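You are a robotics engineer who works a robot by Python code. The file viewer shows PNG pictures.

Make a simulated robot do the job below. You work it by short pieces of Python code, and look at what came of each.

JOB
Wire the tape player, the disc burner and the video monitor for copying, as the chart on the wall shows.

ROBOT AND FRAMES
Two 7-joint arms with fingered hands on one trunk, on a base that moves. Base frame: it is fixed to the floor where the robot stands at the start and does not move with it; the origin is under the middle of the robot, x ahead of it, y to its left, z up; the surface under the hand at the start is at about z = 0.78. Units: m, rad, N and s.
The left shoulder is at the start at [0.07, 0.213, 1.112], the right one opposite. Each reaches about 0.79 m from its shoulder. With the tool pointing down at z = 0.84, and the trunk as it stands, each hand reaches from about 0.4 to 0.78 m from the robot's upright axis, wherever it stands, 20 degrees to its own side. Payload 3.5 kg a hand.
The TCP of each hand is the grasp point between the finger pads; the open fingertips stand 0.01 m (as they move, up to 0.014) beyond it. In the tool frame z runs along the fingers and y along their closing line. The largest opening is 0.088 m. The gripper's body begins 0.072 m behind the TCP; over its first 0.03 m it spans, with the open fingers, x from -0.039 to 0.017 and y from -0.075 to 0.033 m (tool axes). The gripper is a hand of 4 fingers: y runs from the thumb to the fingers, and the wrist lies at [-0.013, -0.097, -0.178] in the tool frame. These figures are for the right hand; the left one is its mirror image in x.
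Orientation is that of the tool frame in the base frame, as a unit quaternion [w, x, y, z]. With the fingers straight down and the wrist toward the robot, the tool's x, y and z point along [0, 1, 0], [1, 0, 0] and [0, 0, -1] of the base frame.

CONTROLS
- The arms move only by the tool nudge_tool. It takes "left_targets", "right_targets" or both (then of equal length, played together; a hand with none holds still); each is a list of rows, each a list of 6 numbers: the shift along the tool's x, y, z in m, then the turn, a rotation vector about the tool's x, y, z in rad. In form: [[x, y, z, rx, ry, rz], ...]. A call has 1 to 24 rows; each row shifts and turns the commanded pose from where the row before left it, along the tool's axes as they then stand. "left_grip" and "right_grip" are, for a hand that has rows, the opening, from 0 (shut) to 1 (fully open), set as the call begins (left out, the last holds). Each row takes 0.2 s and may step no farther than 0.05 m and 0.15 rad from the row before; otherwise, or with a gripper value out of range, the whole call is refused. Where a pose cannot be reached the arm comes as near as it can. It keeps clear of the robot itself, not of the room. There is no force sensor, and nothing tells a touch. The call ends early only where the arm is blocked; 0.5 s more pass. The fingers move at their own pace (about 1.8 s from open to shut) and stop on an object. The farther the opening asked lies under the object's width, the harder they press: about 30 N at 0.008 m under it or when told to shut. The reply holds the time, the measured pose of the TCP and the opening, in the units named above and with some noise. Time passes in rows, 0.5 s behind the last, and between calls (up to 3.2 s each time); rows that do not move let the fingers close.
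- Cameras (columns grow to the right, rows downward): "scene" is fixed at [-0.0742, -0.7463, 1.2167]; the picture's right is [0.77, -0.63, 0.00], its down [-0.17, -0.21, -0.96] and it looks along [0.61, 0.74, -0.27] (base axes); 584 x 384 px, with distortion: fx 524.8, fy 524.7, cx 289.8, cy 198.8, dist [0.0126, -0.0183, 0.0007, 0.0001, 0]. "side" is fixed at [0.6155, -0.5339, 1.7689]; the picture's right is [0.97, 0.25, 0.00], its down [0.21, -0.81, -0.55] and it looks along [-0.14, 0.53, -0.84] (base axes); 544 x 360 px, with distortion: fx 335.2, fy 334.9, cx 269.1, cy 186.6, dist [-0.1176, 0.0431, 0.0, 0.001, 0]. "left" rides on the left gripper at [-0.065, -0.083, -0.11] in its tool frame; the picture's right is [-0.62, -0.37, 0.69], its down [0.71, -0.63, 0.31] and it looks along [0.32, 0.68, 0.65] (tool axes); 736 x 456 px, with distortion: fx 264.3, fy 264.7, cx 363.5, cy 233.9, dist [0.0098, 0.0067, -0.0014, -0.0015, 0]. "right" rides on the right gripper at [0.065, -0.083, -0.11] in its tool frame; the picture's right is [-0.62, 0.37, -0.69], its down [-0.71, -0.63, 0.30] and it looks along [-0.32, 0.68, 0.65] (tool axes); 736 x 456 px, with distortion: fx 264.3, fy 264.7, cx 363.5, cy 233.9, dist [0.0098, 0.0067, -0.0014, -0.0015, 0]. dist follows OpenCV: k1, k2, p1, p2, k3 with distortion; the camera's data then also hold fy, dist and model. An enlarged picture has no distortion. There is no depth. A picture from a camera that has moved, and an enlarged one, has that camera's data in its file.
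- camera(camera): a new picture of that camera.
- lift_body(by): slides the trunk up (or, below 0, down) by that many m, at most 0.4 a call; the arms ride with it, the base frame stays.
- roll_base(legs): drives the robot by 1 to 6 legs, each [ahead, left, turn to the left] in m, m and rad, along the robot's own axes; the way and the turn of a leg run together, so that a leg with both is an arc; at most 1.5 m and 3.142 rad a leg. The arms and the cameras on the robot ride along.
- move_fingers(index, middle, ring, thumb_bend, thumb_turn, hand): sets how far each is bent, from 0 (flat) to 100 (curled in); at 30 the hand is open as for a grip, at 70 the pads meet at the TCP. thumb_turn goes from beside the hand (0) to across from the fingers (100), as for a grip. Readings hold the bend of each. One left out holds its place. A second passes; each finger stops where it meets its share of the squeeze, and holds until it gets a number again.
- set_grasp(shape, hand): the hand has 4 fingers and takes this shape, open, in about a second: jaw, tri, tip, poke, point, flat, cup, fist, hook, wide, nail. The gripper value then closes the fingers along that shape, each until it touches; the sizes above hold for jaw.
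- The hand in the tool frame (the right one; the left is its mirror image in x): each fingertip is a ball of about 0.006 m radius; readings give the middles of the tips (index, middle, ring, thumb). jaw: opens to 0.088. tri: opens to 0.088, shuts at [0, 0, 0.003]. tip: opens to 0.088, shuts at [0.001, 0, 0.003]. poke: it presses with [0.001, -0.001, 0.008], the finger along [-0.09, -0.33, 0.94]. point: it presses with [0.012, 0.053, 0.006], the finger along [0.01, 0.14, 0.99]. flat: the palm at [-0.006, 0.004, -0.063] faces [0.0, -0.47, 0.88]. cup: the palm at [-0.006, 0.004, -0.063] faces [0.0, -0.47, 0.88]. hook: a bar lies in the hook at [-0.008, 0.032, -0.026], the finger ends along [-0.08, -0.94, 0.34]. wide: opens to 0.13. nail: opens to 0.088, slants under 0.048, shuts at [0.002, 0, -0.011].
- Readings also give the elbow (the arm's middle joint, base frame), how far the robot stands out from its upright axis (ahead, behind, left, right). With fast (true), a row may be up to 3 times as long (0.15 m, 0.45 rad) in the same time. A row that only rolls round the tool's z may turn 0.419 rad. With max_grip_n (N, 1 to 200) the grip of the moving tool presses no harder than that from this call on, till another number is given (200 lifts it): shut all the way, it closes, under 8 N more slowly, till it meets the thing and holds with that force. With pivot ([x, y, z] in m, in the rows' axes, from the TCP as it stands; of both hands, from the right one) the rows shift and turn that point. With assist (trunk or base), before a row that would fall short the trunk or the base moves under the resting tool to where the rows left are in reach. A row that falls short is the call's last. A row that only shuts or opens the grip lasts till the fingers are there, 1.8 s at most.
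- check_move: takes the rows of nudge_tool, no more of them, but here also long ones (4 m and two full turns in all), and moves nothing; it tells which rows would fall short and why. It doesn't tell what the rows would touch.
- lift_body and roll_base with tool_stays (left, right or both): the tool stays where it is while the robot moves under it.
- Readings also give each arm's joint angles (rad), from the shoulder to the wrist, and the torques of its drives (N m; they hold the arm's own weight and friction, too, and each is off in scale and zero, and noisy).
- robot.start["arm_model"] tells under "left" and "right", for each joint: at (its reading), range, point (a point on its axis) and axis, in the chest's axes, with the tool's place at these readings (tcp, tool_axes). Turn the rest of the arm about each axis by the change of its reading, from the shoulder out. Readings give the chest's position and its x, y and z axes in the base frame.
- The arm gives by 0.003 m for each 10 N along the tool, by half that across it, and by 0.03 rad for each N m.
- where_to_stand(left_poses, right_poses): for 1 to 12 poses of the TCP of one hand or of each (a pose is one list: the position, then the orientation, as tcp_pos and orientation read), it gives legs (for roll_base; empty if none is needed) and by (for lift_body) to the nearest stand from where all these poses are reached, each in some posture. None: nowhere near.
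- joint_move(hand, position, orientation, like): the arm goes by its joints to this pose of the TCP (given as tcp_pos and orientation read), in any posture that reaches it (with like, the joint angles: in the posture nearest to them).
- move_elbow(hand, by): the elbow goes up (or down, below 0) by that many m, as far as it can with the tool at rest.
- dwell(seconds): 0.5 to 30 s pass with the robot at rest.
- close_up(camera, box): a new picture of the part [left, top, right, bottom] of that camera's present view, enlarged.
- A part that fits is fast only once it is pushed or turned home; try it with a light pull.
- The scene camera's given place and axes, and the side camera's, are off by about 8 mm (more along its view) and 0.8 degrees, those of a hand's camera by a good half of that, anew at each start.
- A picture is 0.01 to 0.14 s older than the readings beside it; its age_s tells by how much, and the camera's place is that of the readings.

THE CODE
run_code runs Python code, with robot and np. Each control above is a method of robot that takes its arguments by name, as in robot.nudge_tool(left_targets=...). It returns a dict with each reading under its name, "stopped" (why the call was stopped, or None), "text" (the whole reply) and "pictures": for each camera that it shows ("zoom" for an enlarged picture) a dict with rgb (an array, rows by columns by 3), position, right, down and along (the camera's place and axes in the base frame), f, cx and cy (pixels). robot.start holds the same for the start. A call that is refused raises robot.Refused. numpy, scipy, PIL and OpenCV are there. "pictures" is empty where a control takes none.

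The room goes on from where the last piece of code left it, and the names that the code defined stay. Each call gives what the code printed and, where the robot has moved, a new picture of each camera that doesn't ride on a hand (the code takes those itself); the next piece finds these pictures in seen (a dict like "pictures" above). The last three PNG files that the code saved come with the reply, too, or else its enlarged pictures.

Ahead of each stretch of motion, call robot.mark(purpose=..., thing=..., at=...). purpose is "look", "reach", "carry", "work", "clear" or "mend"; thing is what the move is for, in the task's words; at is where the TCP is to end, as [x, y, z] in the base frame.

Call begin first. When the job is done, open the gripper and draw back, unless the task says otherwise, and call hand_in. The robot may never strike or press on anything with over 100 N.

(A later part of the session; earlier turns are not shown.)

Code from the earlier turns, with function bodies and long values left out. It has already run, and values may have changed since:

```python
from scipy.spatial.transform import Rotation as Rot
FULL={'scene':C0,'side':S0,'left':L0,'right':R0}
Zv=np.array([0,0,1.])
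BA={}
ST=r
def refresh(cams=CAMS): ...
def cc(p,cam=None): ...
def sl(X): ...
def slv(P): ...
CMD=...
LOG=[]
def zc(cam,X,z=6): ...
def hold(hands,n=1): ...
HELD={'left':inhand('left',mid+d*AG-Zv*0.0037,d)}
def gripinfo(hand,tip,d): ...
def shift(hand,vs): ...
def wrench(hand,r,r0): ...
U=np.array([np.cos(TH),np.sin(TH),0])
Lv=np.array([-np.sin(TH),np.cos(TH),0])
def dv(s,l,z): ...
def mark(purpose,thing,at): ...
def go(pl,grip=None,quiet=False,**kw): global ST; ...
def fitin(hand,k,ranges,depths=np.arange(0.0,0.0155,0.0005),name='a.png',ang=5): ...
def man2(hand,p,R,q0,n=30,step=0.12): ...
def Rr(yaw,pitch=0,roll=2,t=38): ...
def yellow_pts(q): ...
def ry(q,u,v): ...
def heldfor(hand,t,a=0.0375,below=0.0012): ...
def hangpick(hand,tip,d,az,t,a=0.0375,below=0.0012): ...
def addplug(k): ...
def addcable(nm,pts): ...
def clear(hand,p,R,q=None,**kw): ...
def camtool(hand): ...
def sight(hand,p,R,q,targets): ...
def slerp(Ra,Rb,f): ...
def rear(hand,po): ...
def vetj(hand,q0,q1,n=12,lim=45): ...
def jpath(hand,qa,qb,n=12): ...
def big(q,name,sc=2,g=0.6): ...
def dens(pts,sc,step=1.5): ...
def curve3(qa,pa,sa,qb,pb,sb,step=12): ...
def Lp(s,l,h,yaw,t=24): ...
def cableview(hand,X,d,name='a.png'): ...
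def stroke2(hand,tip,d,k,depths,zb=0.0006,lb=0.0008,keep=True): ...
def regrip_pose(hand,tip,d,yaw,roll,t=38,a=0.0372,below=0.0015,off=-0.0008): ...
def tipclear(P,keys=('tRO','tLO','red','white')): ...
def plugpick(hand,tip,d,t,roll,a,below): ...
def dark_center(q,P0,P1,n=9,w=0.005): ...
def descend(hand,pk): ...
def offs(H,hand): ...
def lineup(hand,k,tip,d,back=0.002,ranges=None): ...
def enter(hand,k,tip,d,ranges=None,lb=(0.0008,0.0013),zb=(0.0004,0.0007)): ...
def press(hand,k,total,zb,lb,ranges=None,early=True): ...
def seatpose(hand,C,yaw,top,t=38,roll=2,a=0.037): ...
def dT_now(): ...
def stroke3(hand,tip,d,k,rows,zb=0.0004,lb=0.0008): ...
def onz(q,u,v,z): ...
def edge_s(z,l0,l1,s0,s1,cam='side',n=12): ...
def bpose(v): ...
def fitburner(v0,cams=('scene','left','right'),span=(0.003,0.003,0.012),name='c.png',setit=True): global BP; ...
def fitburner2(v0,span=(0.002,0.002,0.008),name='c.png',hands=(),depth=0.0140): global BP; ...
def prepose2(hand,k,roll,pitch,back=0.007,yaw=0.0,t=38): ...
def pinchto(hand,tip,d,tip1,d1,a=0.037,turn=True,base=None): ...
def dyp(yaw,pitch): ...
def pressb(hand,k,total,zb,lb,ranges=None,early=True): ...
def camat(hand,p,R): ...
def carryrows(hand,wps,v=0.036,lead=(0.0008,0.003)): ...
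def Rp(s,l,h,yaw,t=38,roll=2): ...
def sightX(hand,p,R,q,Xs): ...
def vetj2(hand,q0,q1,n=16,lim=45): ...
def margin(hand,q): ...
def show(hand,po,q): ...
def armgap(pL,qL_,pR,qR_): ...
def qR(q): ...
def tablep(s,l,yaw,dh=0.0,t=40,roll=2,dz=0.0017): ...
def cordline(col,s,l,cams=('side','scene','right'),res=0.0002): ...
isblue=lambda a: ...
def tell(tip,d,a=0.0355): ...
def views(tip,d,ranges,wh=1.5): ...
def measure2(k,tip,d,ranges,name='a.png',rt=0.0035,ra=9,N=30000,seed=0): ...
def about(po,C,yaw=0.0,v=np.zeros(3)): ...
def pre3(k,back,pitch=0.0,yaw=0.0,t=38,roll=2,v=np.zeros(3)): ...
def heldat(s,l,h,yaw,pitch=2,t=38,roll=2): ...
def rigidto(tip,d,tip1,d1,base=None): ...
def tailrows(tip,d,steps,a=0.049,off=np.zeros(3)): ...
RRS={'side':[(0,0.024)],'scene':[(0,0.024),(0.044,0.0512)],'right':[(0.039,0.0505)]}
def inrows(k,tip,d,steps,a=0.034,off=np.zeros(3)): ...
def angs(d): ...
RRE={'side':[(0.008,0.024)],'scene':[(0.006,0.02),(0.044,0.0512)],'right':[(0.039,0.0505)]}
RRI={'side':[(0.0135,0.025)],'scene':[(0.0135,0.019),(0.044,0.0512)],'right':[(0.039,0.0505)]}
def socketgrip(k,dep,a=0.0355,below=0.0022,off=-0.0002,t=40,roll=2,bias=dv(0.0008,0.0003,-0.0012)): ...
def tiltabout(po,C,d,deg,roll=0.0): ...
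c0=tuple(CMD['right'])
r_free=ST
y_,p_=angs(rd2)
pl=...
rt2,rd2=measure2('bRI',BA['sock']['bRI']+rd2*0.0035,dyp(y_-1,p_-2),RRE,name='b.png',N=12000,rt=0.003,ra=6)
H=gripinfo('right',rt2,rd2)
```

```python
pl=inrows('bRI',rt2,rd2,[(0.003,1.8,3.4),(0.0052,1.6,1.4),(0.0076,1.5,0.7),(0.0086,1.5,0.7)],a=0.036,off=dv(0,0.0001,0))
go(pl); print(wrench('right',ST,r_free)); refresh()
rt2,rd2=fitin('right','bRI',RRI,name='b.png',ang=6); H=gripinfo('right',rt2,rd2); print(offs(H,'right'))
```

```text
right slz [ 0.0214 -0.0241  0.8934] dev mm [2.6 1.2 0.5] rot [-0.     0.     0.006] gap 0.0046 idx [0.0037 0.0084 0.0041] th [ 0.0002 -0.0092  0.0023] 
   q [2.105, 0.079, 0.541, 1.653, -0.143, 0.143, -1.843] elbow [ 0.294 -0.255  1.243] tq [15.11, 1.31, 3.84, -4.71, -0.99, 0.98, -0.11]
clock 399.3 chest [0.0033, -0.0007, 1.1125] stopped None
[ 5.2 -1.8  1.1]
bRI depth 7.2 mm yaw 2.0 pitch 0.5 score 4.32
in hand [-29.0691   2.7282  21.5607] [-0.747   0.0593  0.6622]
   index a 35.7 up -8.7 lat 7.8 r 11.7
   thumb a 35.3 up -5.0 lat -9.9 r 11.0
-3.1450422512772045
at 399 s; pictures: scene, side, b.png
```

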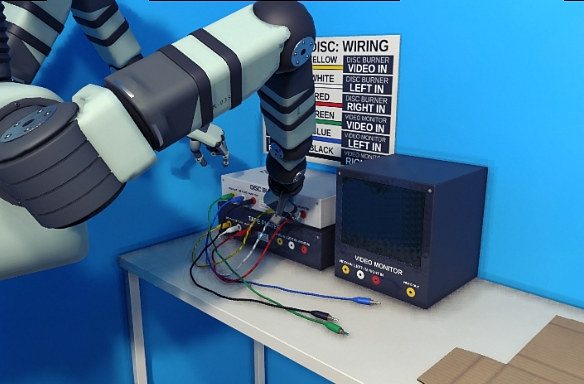

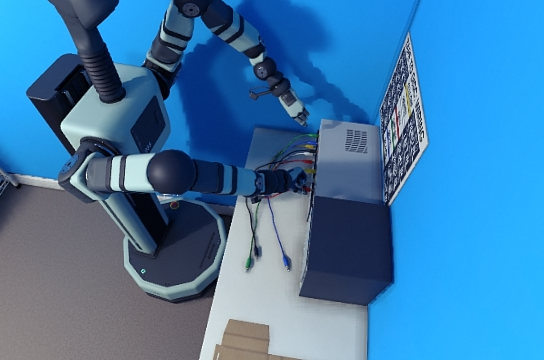

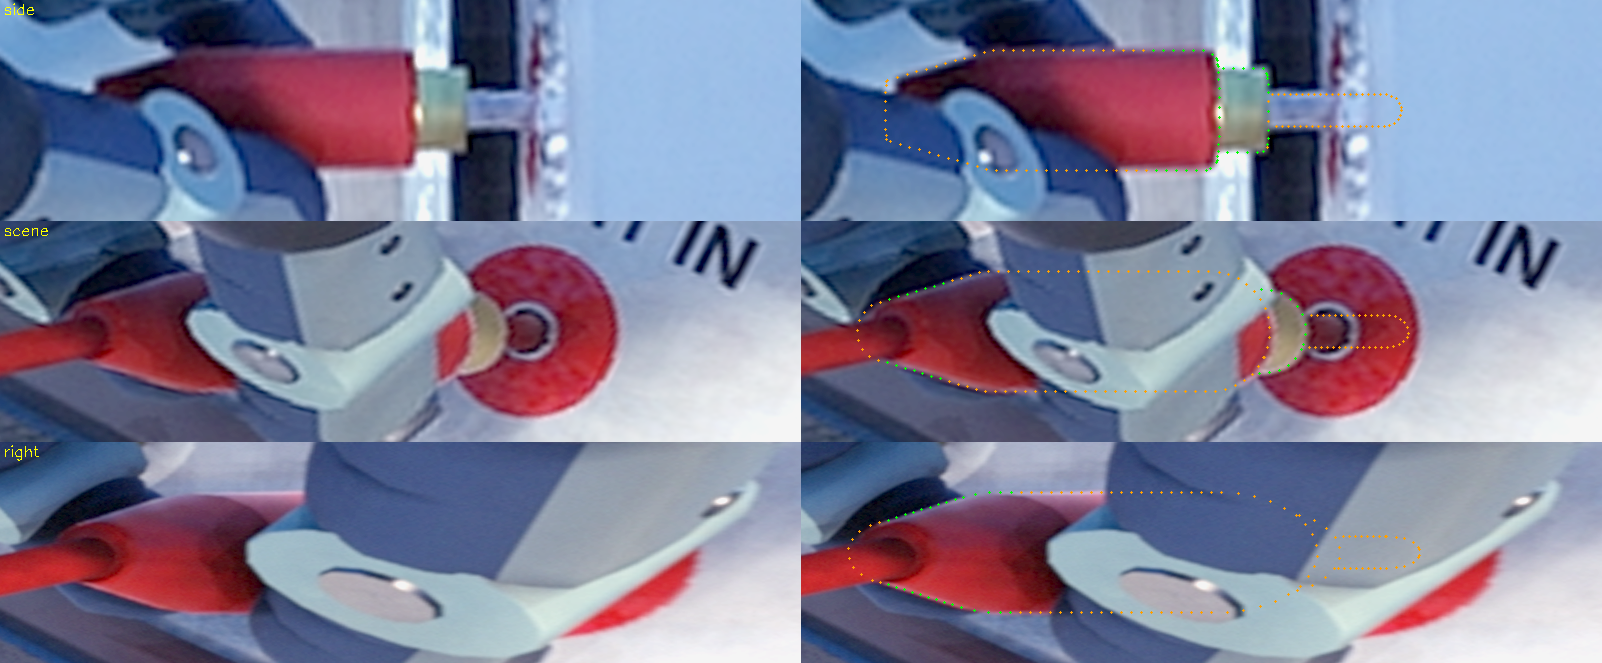

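```python
import inspect
mark('work','red plug into the burner audio R input',CMD['right'][0]+U*0.008)
go(shift('right',[-Lv*0.0005-Zv*0.0004,-Lv*0.0009-Zv*0.0007]),grip={'right':0},max_grip_n=30)
print('force',wrench('right',ST,r_free))
refresh()
rt2,rd2=fitin('right','bRI',RRI,ang=7); H=gripinfo('right',rt2,rd2); print(offs(H,'right'))
```

```text
right slz [ 0.0219 -0.0279  0.8858] dev mm [ 3.1 -1.6 -6.4] rot [-0.005  0.006  0.006] gap 0.0029 idx [ 0.0029 -0.002   0.0006] th [-0.0019 -0.0002 -0.0013] 
   q [2.093, 0.079, 0.536, 1.651, -0.147, 0.147, -1.848] elbow [ 0.294 -0.256  1.24 ] tq [19.3, 2.36, 6.6, -7.84, -2.69, 1.97, -0.23]
clock 400.1 chest [0.0035, 0.0007, 1.1128] stopped None
force [ 7.1 -4.2 -7. ]
bRI depth 7.7 mm yaw -0.8 pitch -8.0 score 3.01
in hand [-33.7414   5.1082  17.4381] [-0.6442  0.0173  0.7647]
   index a 36.6 up -17.2 lat -6.5 r 18.4
   thumb a 34.9 up -12.3 lat -4.7 r 13.1
-14.568320342247334
at 400 s; pictures: scene, side, a.png
```

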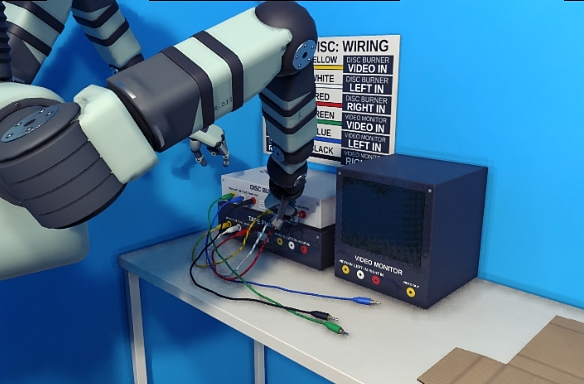

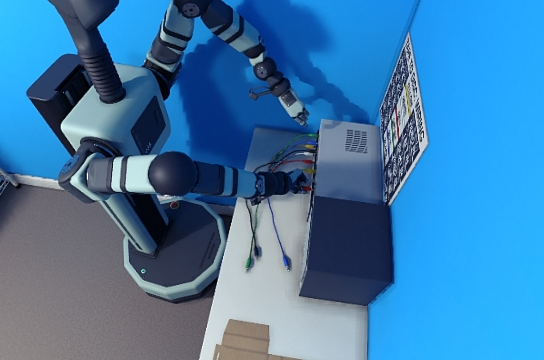

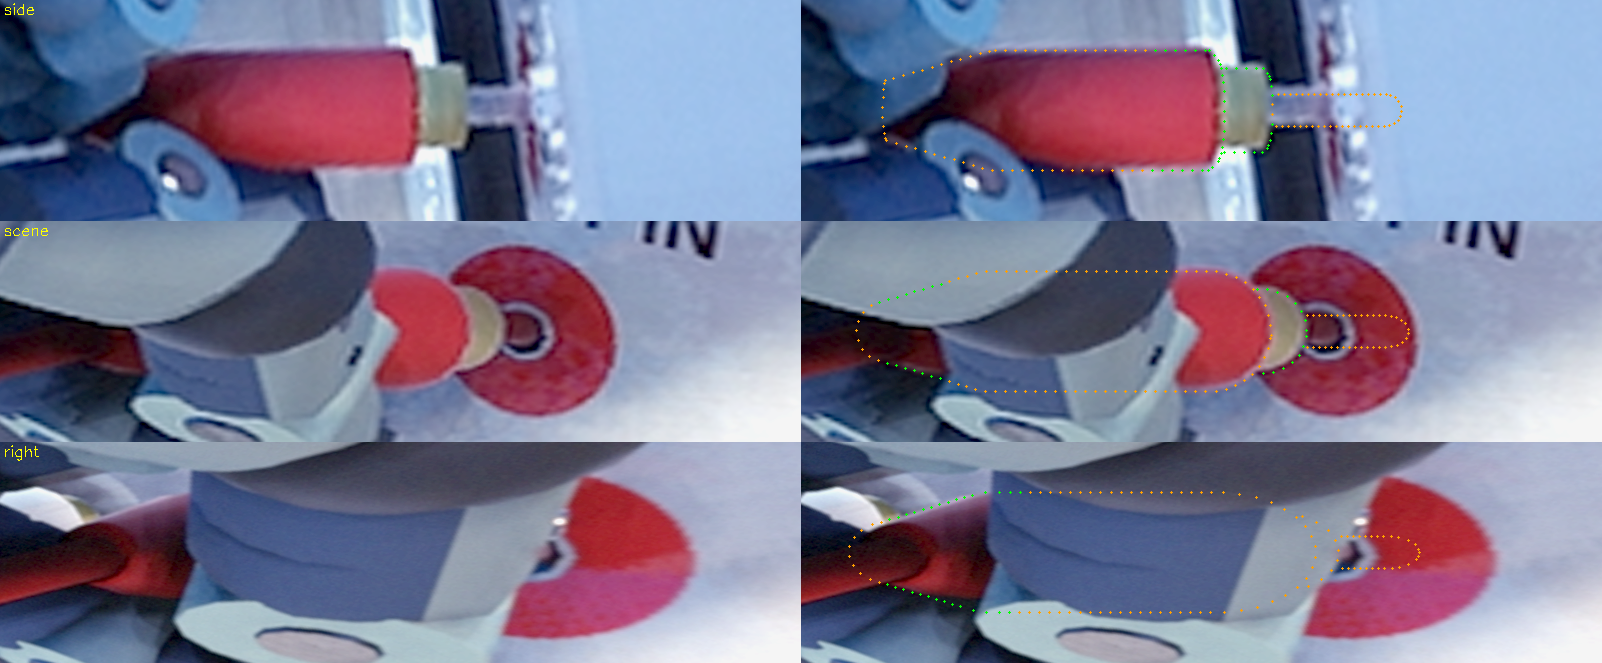

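```python
RRC={'side':[(0.0135,0.04)],'scene':[(0.0135,0.024)],'right':[(0.044,0.0512)]}
rt2,rd2=fitin('right','bRI',RRC,ang=13); H=gripinfo('right',rt2,rd2); print(offs(H,'right'))
print(ST['text'])
for c,st in LOG[-4:]:
    print(sl(c['right'][0]), sl(np.array(st['right_tcp_pos'])), wrench('right',st,r_free))
big('right','b.png') if 'name' in inspect.signature(big).parameters else None
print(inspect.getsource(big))
```

```text
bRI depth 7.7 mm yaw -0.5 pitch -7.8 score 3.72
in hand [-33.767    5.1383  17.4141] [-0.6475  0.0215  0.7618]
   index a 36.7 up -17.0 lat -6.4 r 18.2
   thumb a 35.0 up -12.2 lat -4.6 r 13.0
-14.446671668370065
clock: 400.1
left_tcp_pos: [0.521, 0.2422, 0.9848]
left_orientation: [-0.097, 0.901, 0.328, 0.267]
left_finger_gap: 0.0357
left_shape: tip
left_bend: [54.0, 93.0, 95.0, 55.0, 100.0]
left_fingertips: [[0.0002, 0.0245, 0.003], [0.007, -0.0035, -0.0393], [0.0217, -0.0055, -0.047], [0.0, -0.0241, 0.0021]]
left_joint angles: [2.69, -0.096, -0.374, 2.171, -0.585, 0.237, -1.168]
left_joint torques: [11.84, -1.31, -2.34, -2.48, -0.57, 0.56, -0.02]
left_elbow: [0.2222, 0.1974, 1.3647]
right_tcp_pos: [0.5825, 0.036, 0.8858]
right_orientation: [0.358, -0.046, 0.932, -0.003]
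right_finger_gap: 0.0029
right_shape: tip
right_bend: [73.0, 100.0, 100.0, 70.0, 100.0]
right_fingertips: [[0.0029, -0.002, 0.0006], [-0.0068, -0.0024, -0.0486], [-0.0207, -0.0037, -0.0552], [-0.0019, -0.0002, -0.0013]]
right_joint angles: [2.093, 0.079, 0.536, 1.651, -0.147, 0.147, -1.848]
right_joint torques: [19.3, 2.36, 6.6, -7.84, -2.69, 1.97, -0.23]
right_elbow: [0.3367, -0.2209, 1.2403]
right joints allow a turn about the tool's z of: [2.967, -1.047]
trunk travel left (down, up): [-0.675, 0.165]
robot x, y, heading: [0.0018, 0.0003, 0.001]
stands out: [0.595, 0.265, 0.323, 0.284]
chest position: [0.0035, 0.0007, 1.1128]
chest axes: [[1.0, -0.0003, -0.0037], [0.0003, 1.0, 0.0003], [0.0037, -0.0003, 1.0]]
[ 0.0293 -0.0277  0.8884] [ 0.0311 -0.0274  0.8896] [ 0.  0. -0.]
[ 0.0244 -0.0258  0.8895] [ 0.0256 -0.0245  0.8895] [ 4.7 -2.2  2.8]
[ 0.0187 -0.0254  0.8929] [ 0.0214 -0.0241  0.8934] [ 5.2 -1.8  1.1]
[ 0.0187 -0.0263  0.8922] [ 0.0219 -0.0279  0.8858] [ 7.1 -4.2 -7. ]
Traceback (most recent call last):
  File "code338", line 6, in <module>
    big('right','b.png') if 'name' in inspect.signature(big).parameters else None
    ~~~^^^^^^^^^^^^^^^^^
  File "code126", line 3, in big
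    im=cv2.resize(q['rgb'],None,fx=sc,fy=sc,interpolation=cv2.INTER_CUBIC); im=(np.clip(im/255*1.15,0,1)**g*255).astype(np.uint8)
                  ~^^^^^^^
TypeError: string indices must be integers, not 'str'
at 400 s; pictures: a.png
```

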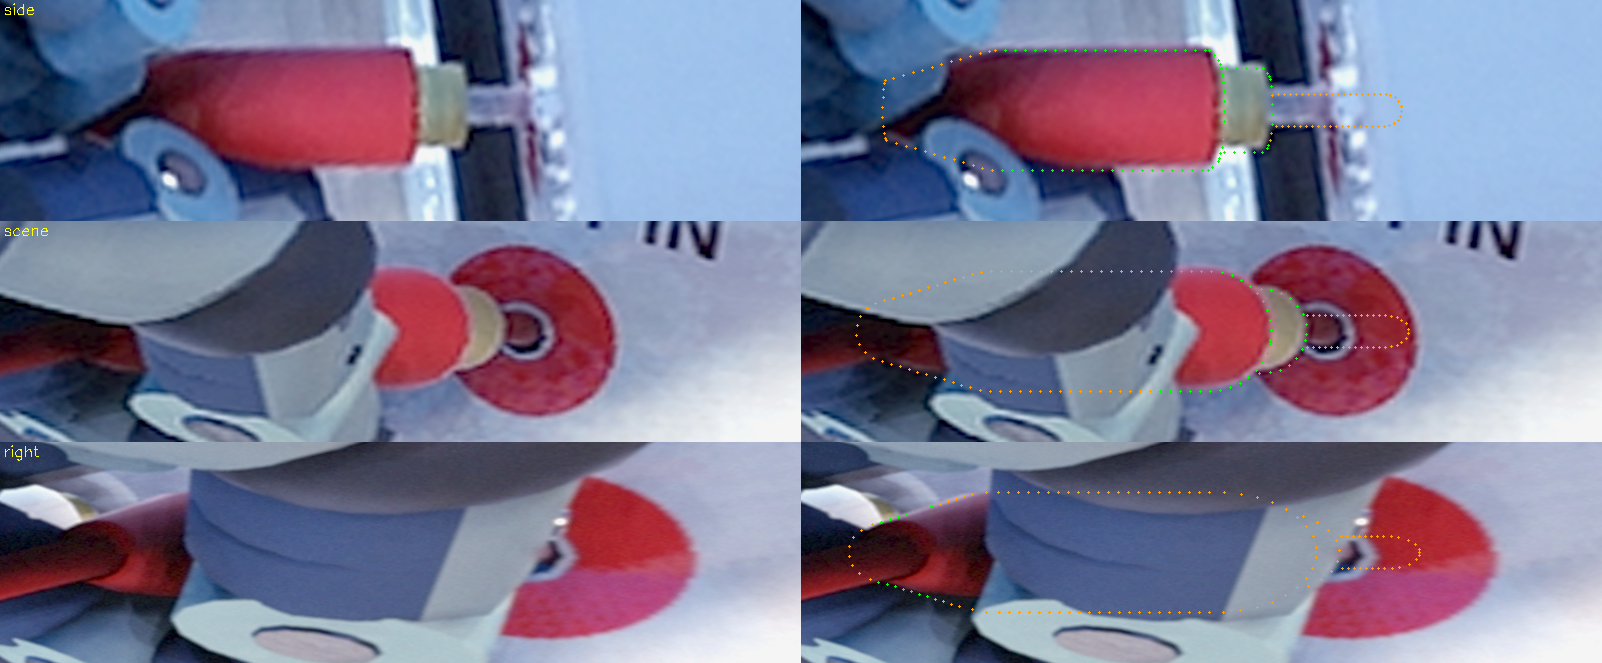

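```python
mark('mend','red plug at the burner audio R input',CMD['right'][0]-Zv*0.0095)
v=-Zv*0.0095-Lv*0.0015-U*0.001
go(shift('right',[v*0.4,v*0.8,v]))
print('force',wrench('right',ST,r_free))
refresh()
rt2,rd2=fitin('right','bRI',RRC,ang=10); H=gripinfo('right',rt2,rd2); print(offs(H,'right'))
```

```text
right slz [ 0.0196 -0.0268  0.88  ] dev mm [-0.1  0.9 -2.7] rot [-0.001 -0.002  0.003] gap 0.0028 idx [ 0.0038 -0.011  -0.005 ] th [-0.0039  0.0049 -0.0022] 
   q [2.075, 0.079, 0.527, 1.644, -0.161, 0.162, -1.861] elbow [ 0.292 -0.257  1.233] tq [16.28, 0.92, 5.38, -3.94, -1.74, 0.8, -0.03]
clock 401.4 chest [0.0037, 0.0011, 1.1129] stopped None
force [ 1.6 -2.3 -2.6]
bRI depth 7.5 mm yaw -1.0 pitch -9.5 score 3.18
in hand [-36.1889   5.8658  12.7975] [-0.6201  0.0185  0.7843]
   index a 39.1 up -20.3 lat -16.1 r 26.0
   thumb a 31.8 up -16.0 lat -0.4 r 16.0
-20.448542454191053
at 402 s; pictures: scene, side, a.png
```

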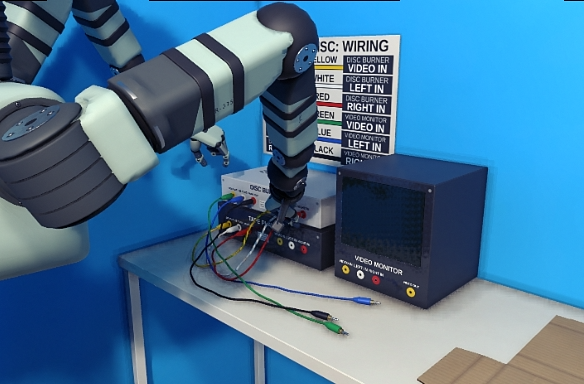

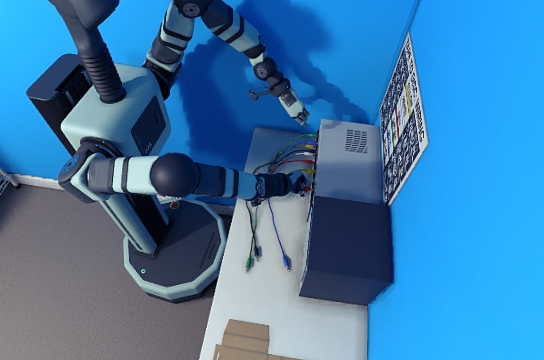

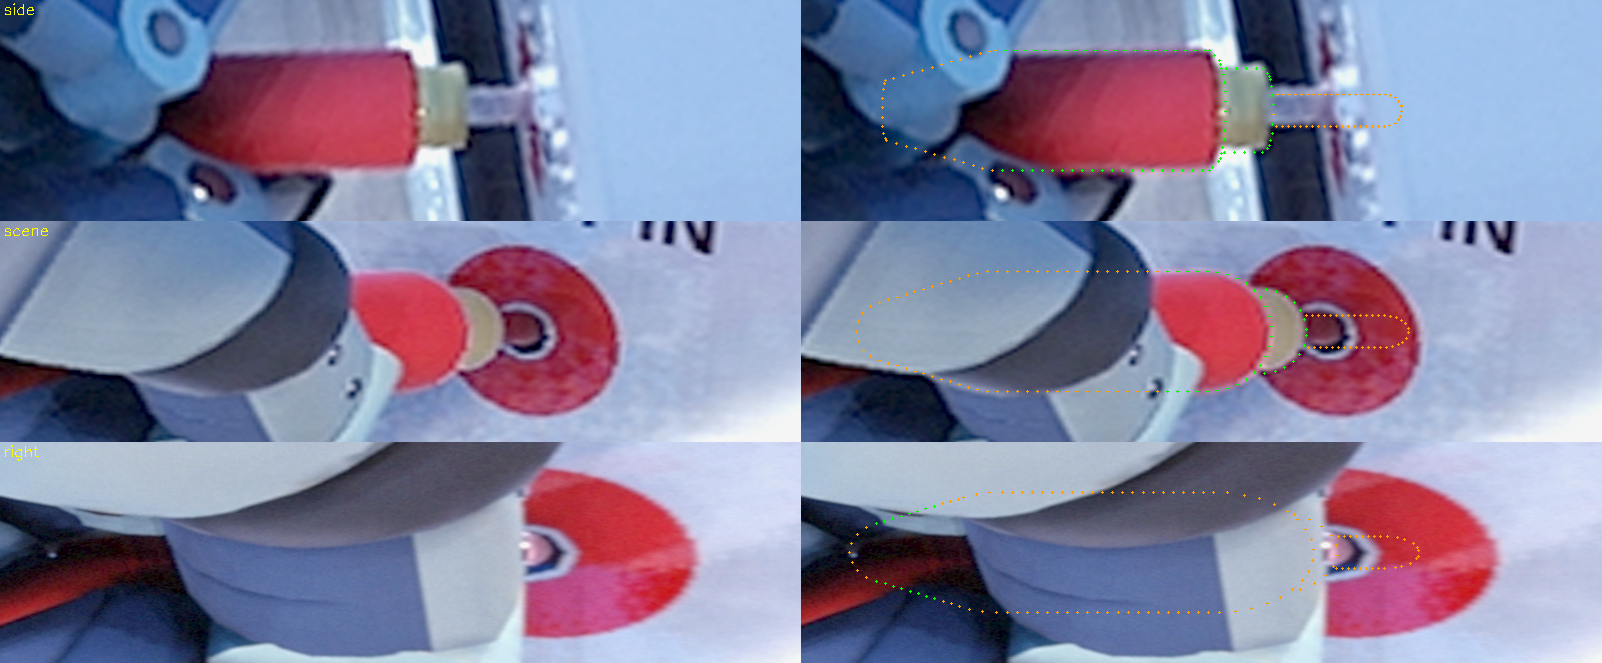

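```python
S=BA['sock']['bVI']
for i,(c,st) in enumerate(LOG):
    if 'right_tcp_pos' not in st: continue
    p=np.array(st['right_tcp_pos'])
    if np.linalg.norm(p-S)<0.045 and 250<st['clock']<380:
        ft=np.array(st['right_fingertips'])*1000
        print(i,st['clock'],'cmd',((sl(c['right'][0])-sl(S))*1000).round(1),'tcp',((sl(p)-sl(S))*1000).round(1),'idx',ft[0],'th',ft[3],st['right_bend'],wrench('right',st,r_free),np.round(angs(c['right'][1]),0) if False else '')
S=BA['sock']['bRI']
for i,(c,st) in list(enumerate(LOG))[-3:]:
    p=np.array(st['right_tcp_pos']);ft=np.array(st['right_fingertips'])*1000
    print(i,st['clock'],'cmd',((sl(c['right'][0])-sl(S))*1000).round(1),'tcp',((sl(p)-sl(S))*1000).round(1),'idx',ft[0],'th',ft[3],st['right_bend'])
```

```text
168 329.3 cmd [ 32.6  -5.1 -17.9] tcp [ 35.6  -3.7 -17.6] idx [ 2.6 -3.2  1.2] th [-5.2 -0.4  2.2] [73.0, 100.0, 100.0, 32.0, 100.0] [6.1 0.1 0.3] 
169 330.2 cmd [ 27.1  -4.2 -19.7] tcp [ 32.5  -2.1 -19.9] idx [ 3.  -4.9  1.2] th [-5.2 -0.4  2.2] [73.0, 100.0, 100.0, 32.0, 100.0] [11.1  0.2  0.2] 
170 331.2 cmd [ 21.6  -4.9 -19.7] tcp [ 28.4  -2.3 -19.7] idx [ 3.  -4.9  1.2] th [-5.2 -0.4  2.2] [73.0, 100.0, 100.0, 32.0, 100.0] [12.   0.4  0.4] 
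171 332.3 cmd [ 32.1  -2.7 -19.7] tcp [ 30.3  -2.9 -20.3] idx [ 2.9 -3.9  1.6] th [-4.8  0.3  2.2] [72.0, 100.0, 100.0, 32.0, 100.0] [-4.6  1.7 -3.8] 
172 333.2 cmd [ 30.3  -2.7 -19.7] tcp [ 31.8  -0.7 -19.8] idx [-0.3 22.9  4.4] th [ -0.4 -22.8   2.8] [54.0, 94.0, 95.0, 57.0, 100.0] [0.2 2.1 0.1] 
173 334.5 cmd [38.9  2.2 16.3] tcp [41.9  4.9 15.2] idx [-0.3 22.9  4.4] th [ -0.2 -24.    2.9] [54.0, 93.0, 95.0, 54.0, 100.0] [-0.6  1.2 -0.6] 
187 358.4 cmd [ 26.5 -33.6   0.4] tcp [ 29.1 -32.8  -1.9] idx [2.5 6.8 3. ] th [  1.1 -10.4   1.7] [68.0, 100.0, 100.0, 66.0, 100.0] [ 5.1 -0.8  0. ] 
188 359.6 cmd [ 25.3 -33.2   0.2] tcp [ 28.8 -31.8  -1. ] idx [1.3 7.7 3. ] th [ 0.6 -7.9  1.8] [68.0, 100.0, 100.0, 66.0, 100.0] [ 7.4 -1.3  0.4] 
189 360.8 cmd [ 17.8 -33.2   0. ] tcp [ 25.8 -32.1  -1.2] idx [1.3 7.7 3. ] th [ 3.3 -6.9  0.5] [68.0, 100.0, 100.0, 67.0, 100.0] [14.2 -0.7 -0.9] 
190 361.8 cmd [ 14.8 -35.5  -0.7] tcp [ 18.2 -36.   -7. ] idx [1.9 1.7 0.7] th [ 7.5 -1.2 -1. ] [72.0, 100.0, 100.0, 69.0, 98.0] [ 7.8 -2.1 -7.5] 
196 367.7 cmd [ 25.2 -37.    0.6] tcp [ 27.  -35.2   0.1] idx [2.1 9.1 2. ] th [ 2.3 -8.8  1.1] [68.0, 100.0, 100.0, 66.0, 100.0] [ 2.9 -0.9 -0.4] 
199 370.9 cmd [ 19.  -39.2  -1.2] tcp [ 24.1 -37.3  -1.5] idx [1.2 8.8 2.8] th [ 1.4 -7.   1.4] [68.0, 100.0, 100.0, 67.0, 100.0] [11.5 -0.9  0.7] 
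200 371.9 cmd [ 13.7 -39.5  -0.8] tcp [ 19.7 -37.9  -3. ] idx [1.2 8.8 2.8] th [ 1.4 -7.   1.4] [68.0, 100.0, 100.0, 67.0, 100.0] [10.4  0.2 -1.3] 
201 373.0 cmd [ 23.5 -38.2  -1.6] tcp [ 21.4 -38.2  -2.6] idx [2.  9.6 3.5] th [-0.8 -8.1  1.7] [68.0, 100.0, 100.0, 67.0, 100.0] [-3.1  0.1 -1.4] 
219 399.3 cmd [25.9 -2.6 -1.9] tcp [28.5 -1.4 -1.4] idx [3.7 8.4 4.1] th [ 0.2 -9.2  2.3] [67.0, 100.0, 100.0, 68.0, 100.0]
220 400.1 cmd [25.9 -3.5 -2.6] tcp [29.  -5.1 -9. ] idx [ 2.9 -2.   0.6] th [-1.9 -0.2 -1.3] [73.0, 100.0, 100.0, 70.0, 100.0]
221 401.4 cmd [ 26.9  -5.  -12.1] tcp [ 26.8  -4.1 -14.8] idx [  3.8 -11.   -5. ] th [-3.9  4.9 -2.2] [77.0, 100.0, 100.0, 73.0, 100.0]
at 402 s; pictures: none, as the robot has not moved
```

```python
S=BA['sock']['bLI']
for i in range(186,204):
    c,st=LOG[i]; p=np.array(st['right_tcp_pos']); ft=np.array(st['right_fingertips'])*1000
    print(i,st['clock'],'cmd',((sl(c['right'][0])-sl(S))*1000).round(1),'tcp',((sl(p)-sl(S))*1000).round(1),'idx',ft[0],'th',ft[3],st['right_bend'],st['right_finger_gap'],wrench('right',st,r_free))
S=BA['sock']['bRI']
po=socketgrip('bRI',0.0076); print(((sl(po[0])-sl(S))*1000).round(1), Rot.from_matrix(CMD['right'][1].T@po[1]).as_rotvec(degrees=True))
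big(cc(FULL['right'],'right'),'b.png')
q=zc('side',S-U*0.03,5); big(q,'c.png')
```

```text
186 357.3 cmd [33.7  4.7 -1.9] tcp [34.1  6.1 -3.2] idx [0.4 8.9 4. ] th [  1.1 -10.4   1.7] [67.0, 100.0, 100.0, 66.0, 100.0] 0.0054 [1.8 0.2 0. ]
187 358.4 cmd [26.7  2.5  0.4] tcp [29.2  3.3 -1.9] idx [2.5 6.8 3. ] th [  1.1 -10.4   1.7] [68.0, 100.0, 100.0, 66.0, 100.0] 0.0067 [ 5.1 -0.8  0. ]
188 359.6 cmd [25.5  2.9  0.2] tcp [29.   4.2 -1. ] idx [1.3 7.7 3. ] th [ 0.6 -7.9  1.8] [68.0, 100.0, 100.0, 66.0, 100.0] 0.0042 [ 7.4 -1.3  0.4]
189 360.8 cmd [18.   2.9  0. ] tcp [25.9  4.  -1.2] idx [1.3 7.7 3. ] th [ 3.3 -6.9  0.5] [68.0, 100.0, 100.0, 67.0, 100.0] 0.0035 [14.2 -0.7 -0.9]
190 361.8 cmd [15.   0.6 -0.7] tcp [18.4  0.1 -7. ] idx [1.9 1.7 0.7] th [ 7.5 -1.2 -1. ] [72.0, 100.0, 100.0, 69.0, 98.0] 0.0035 [ 7.8 -2.1 -7.5]
191 363.1 cmd [28.1 -0.2  1.3] tcp [29.1  0.5  1.4] idx [0.8 9.6 2.5] th [ 8.5 -8.8  0.8] [67.0, 100.0, 100.0, 62.0, 97.0] 0.0163 [ 0.3  0.2 -2.5]
192 364.0 cmd [27.1 -5.7  1.8] tcp [26.9 -4.9  1.3] idx [-0.1 19.   3.2] th [ -0.2 -19.5   1.7] [58.0, 94.0, 96.0, 58.0, 100.0] 0.028 [-0.8  0.6 -0.9]
193 364.9 cmd [27.8 -0.3  2.1] tcp [27.4  0.3  2.4] idx [ 0.1 11.6  1.8] th [  0.6 -11.2   1.9] [66.0, 94.0, 96.0, 63.0, 100.0] 0.018 [ 0.7 -0.4  0. ]
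194 365.7 cmd [27.8 -0.3  2.1] tcp [27.9  0.   2.6] idx [1.3 8.9 1.8] th [-0.6 -8.7  0.5] [68.0, 98.0, 99.0, 65.0, 100.0] 0.0127 [ 1.5 -0.6  0.8]
195 366.8 cmd [27.8 -0.3 -1.5] tcp [27.4  0.2 -1.9] idx [ 0.7 11.   3.1] th [  2.7 -11.5   2.4] [66.0, 98.0, 100.0, 64.0, 100.0] 0.0142 [ 2.2 -1.4  2.4]
196 367.7 cmd [25.3 -0.9  0.6] tcp [27.1  0.9  0.1] idx [2.1 9.1 2. ] th [ 2.3 -8.8  1.1] [68.0, 100.0, 100.0, 66.0, 100.0] 0.0118 [ 2.9 -0.9 -0.4]
197 368.6 cmd [28.1 -1.2  2.9] tcp [28.  -1.   2.8] idx [-0.2 11.   2.4] th [  0.9 -10.5   1.5] [65.0, 99.0, 100.0, 65.0, 100.0] 0.0114 [ 0.3  0.9 -3. ]
198 369.8 cmd [23.6 -2.3  0.5] tcp [26.5 -1.7 -0.2] idx [1.2 8.8 2.8] th [ 0.7 -7.2  2.7] [68.0, 100.0, 100.0, 67.0, 100.0] 0.0097 [ 5.  -0.3 -0.7]
199 370.9 cmd [19.1 -3.1 -1.2] tcp [24.2 -1.2 -1.5] idx [1.2 8.8 2.8] th [ 1.4 -7.   1.4] [68.0, 100.0, 100.0, 67.0, 100.0] 0.0081 [11.5 -0.9  0.7]
200 371.9 cmd [13.8 -3.4 -0.8] tcp [19.9 -1.8 -3. ] idx [1.2 8.8 2.8] th [ 1.4 -7.   1.4] [68.0, 100.0, 100.0, 67.0, 100.0] 0.0082 [10.4  0.2 -1.3]
201 373.0 cmd [23.6 -2.1 -1.6] tcp [21.5 -2.1 -2.6] idx [2.  9.6 3.5] th [-0.8 -8.1  1.7] [68.0, 100.0, 100.0, 67.0, 100.0] 0.0082 [-3.1  0.1 -1.4]
202 374.3 cmd [24.6 -1.8 12.9] tcp [25.5 -0.6 13. ] idx [ 0.8 13.7  2.9] th [ -0.2 -15.6   1.9] [62.0, 98.0, 100.0, 62.0, 100.0] 0.0199 [ 0.6 -0.   0.5]
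203 378.2 cmd [ 216.4 -218.4  -87.4] tcp [ 215.  -217.8  -86.5] idx [-0.4 15.5  2.7] th [ -0.3 -15.    2.3] [61.0, 93.0, 95.0, 61.0, 100.0] 0.0207 [ 0.6  7.7 -0.3]
[29.  -0.   1.3] [-1.1771  2.251  -1.4024]
at 402 s; pictures: b.png, c.png
```

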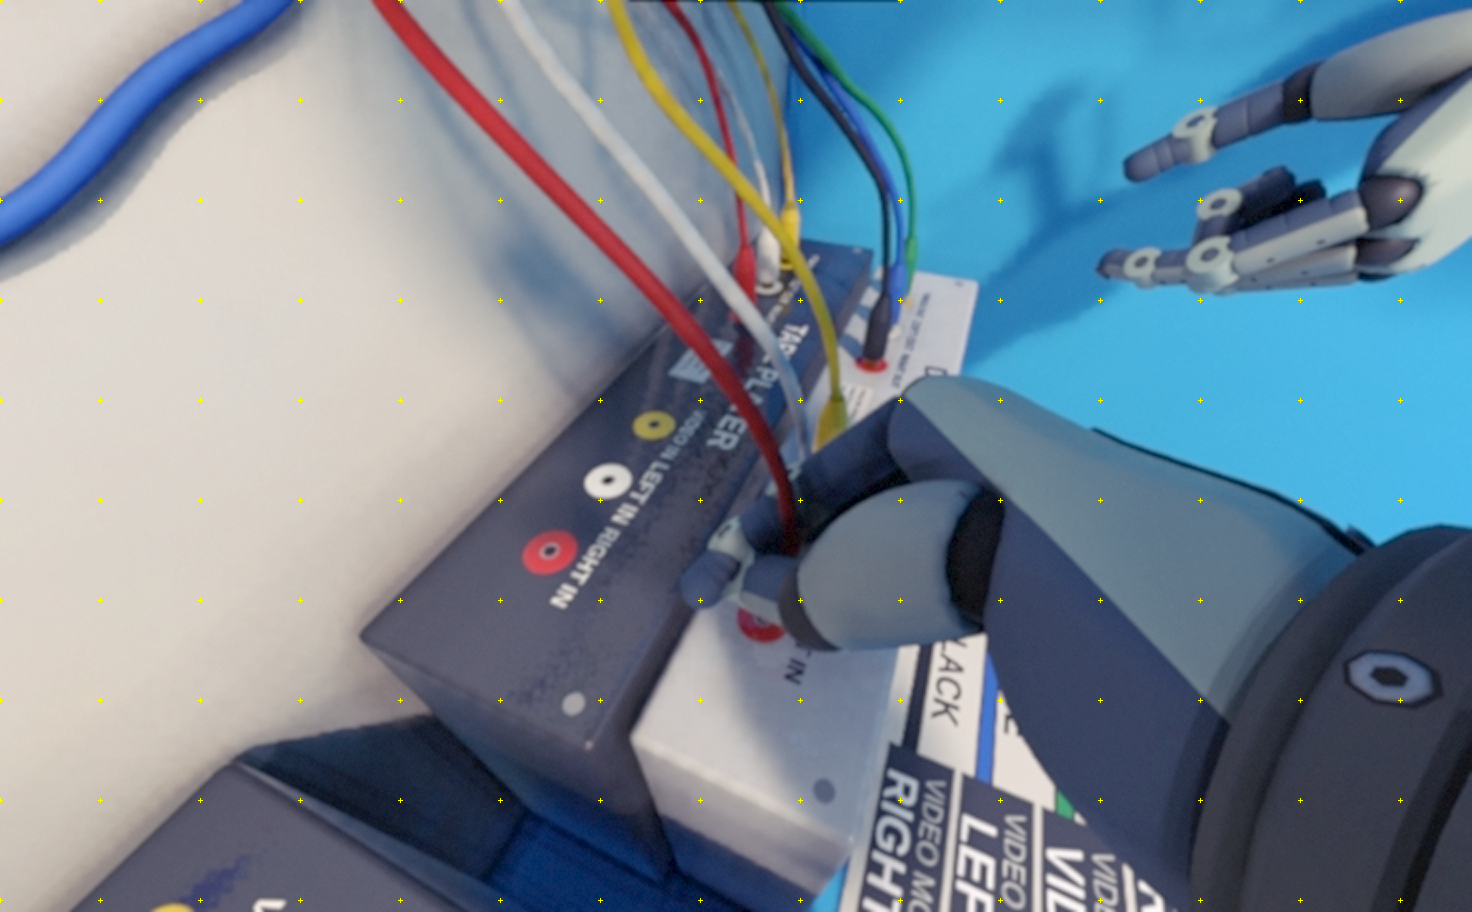

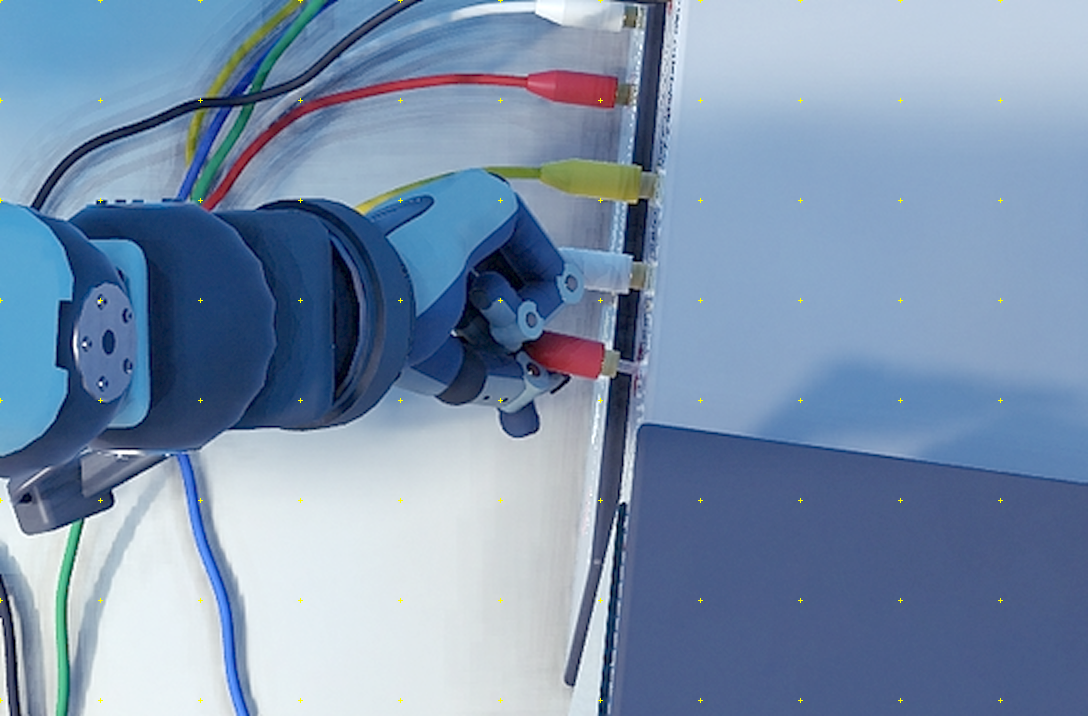

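```python
S=BA['sock']['bRI']; po=socketgrip('bRI',0.0076)
p0,R0=CMD['right']
def rel_(s,l,z): return S+dv(s/1000,l/1000,z/1000)
from scipy.spatial.transform import Slerp
sle=Slerp([0,1],Rot.from_matrix([R0,po[1]]))
pts=[(27.0,-4.8,-12.5,0),(27.0,-4.6,-11.5,0.1),(27.2,-4.6,-8,0.4),(27.5,-4.6,-3,0.75),(27.8,-4.6,1.5,1.0)]
mark('mend','red plug at the burner audio R input',rel_(27.8,-4.6,1.5))
go({'right':[(rel_(*p[:3]),sle(p[3]).as_matrix()) for p in pts]},grip={'right':0.3})
print('force',wrench('right',ST,r_free)); refresh()
RRU={'side':[(0.0135,0.045)],'scene':[(0.0135,0.02)],'right':[(0.039,0.0512)]}
rt2,rd2=fitin('right','bRI',RRU,ang=10); H=gripinfo('right',rt2,rd2)
```

```text
right slz [ 0.021  -0.027   0.8958] dev mm [ 0.3  0.4 -0.5] rot [-0.004 -0.004 -0.002] gap 0.0251 idx [0.0002 0.0187 0.0028] th [ 0.     -0.0193  0.003 ] 
   q [2.115, 0.086, 0.536, 1.632, -0.15, 0.066, -1.833] elbow [ 0.297 -0.257  1.242] tq [14.27, 1.06, 3.68, -3.78, -1.03, 0.24, 0.03]
clock 403.7 chest [0.0036, 0.0003, 1.1118] stopped None
force [ 0.5 -0.7  0.4]
bRI depth 6.9 mm yaw 3.2 pitch 3.2 score 3.17
in hand [-28.2951   4.553   22.2743] [-0.8009  0.0572  0.5961]
   index a 33.6 up -1.4 lat 16.1 r 16.2
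   thumb a 35.5 up -1.4 lat -21.9 r 21.9
at 404 s; pictures: scene, side, a.png
```

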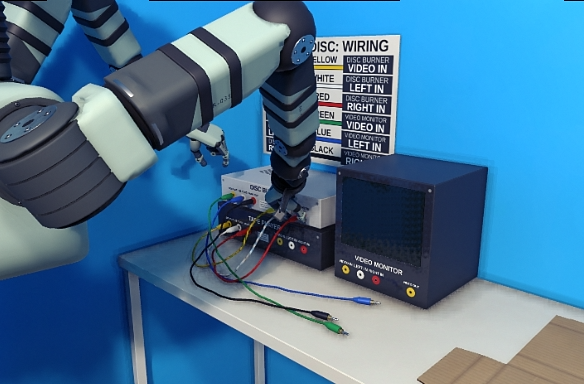

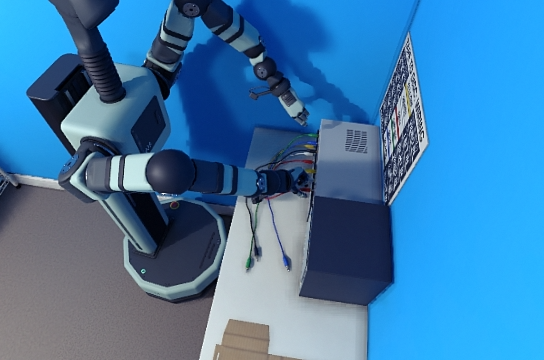

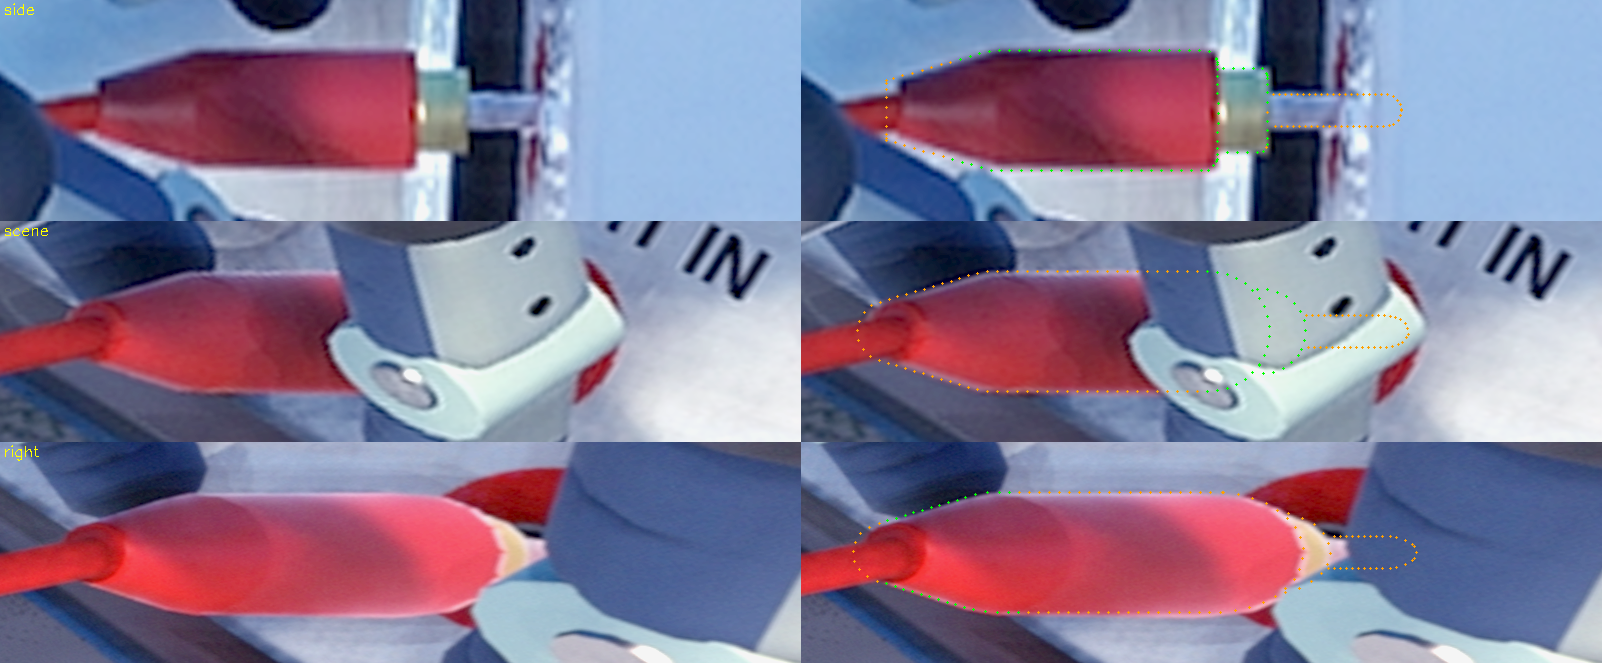

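```python
R1=CMD['right'][1]
mark('mend','red plug at the burner audio R input',rel_(28.4,-1.7,-0.1))
go({'right':[(rel_(28.1,-2.8,0.5),R1),(rel_(28.4,-1.7,-0.1),R1),(rel_(28.4,-1.7,-0.1),R1)]},grip={'right':0.15},quiet=True)
go(hold(['right'],3),grip={'right':0},max_grip_n=7)
print('force',wrench('right',ST,r_free)); refresh()
rt2,rd2=fitin('right','bRI',RRI,ang=7); H=gripinfo('right',rt2,rd2); print(offs(H,'right'))
```

```text
right slz [ 0.0222 -0.0244  0.8949] dev mm [1.  0.  0.2] rot [-0.003 -0.002  0.   ] gap 0.0116 idx [0.0009 0.0089 0.0029] th [ 0.0009 -0.0112  0.0021] 
   q [2.112, 0.079, 0.538, 1.63, -0.148, 0.072, -1.827] elbow [ 0.295 -0.257  1.248] tq [14.48, 0.96, 3.37, -3.62, -0.92, 0.38, 0.0]
clock 405.8 chest [0.0037, 0.0002, 1.1118] stopped None
force [ 1.1 -0.5  0.7]
bRI depth 6.9 mm yaw 3.5 pitch 2.8 score 3.97
in hand [-29.8021   1.2265  21.4591] [-0.7959  0.0594  0.6025]
   index a 35.2 up -3.7 lat 9.8 r 10.5
   thumb a 36.8 up -3.1 lat -10.3 r 10.7
-0.8750430099964991
at 406 s; pictures: scene, side, a.png
```

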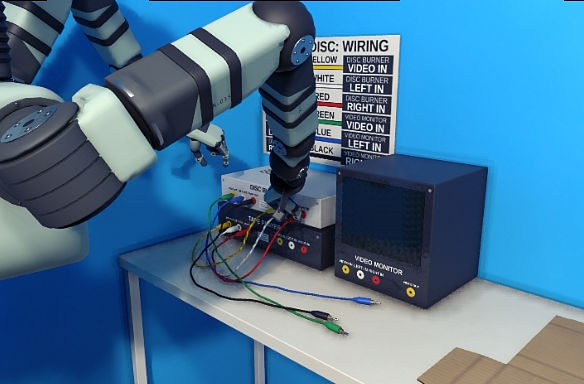

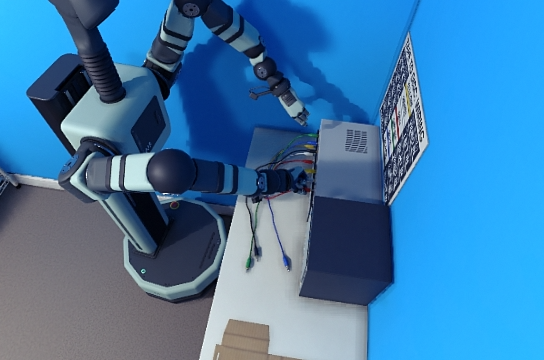

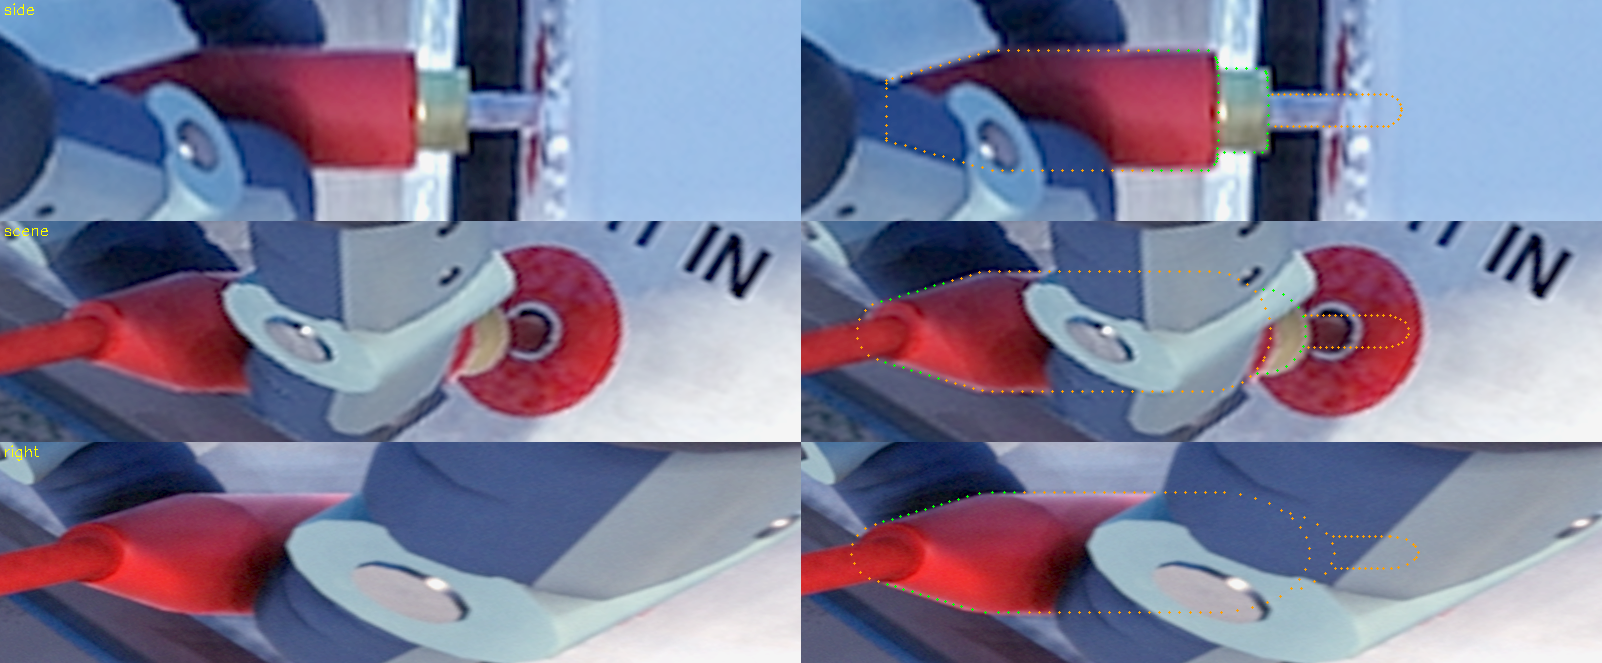

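```python
mark('work','red plug into the burner audio R input',CMD['right'][0]+U*0.012)
v=U*0.003+Zv*0.0008+Lv*0.0002
go(shift('right',[v*0.3,v*0.75,v]),grip={'right':0},max_grip_n=30)
print('force',wrench('right',ST,r_free)); refresh()
rt2,rd2=fitin('right','bRI',RRI,ang=7); H=gripinfo('right',rt2,rd2); print(offs(H,'right'))
```

```text
right slz [ 0.0204 -0.0228  0.8965] dev mm [2.2 1.4 1. ] rot [-0.002  0.001 -0.002] gap 0.0093 idx [0.0008 0.0082 0.0019] th [ 0.001  -0.0087  0.0008] 
   q [2.108, 0.073, 0.539, 1.618, -0.147, 0.061, -1.824] elbow [ 0.295 -0.255  1.243] tq [15.29, 1.91, 3.23, -4.7, -0.9, 1.04, -0.11]
clock 406.7 chest [0.004, 0.0004, 1.1137] stopped None
force [ 4.4 -0.5  0.1]
bRI depth 7.2 mm yaw 1.2 pitch 0.5 score 4.57
in hand [-28.5059   0.3206  22.5296] [-0.7741  0.0218  0.6327]
   index a 35.6 up -2.6 lat 8.7 r 9.0
   thumb a 36.8 up -1.9 lat -8.2 r 8.4
-0.5977305962507167
at 407 s; pictures: scene, side, a.png
```

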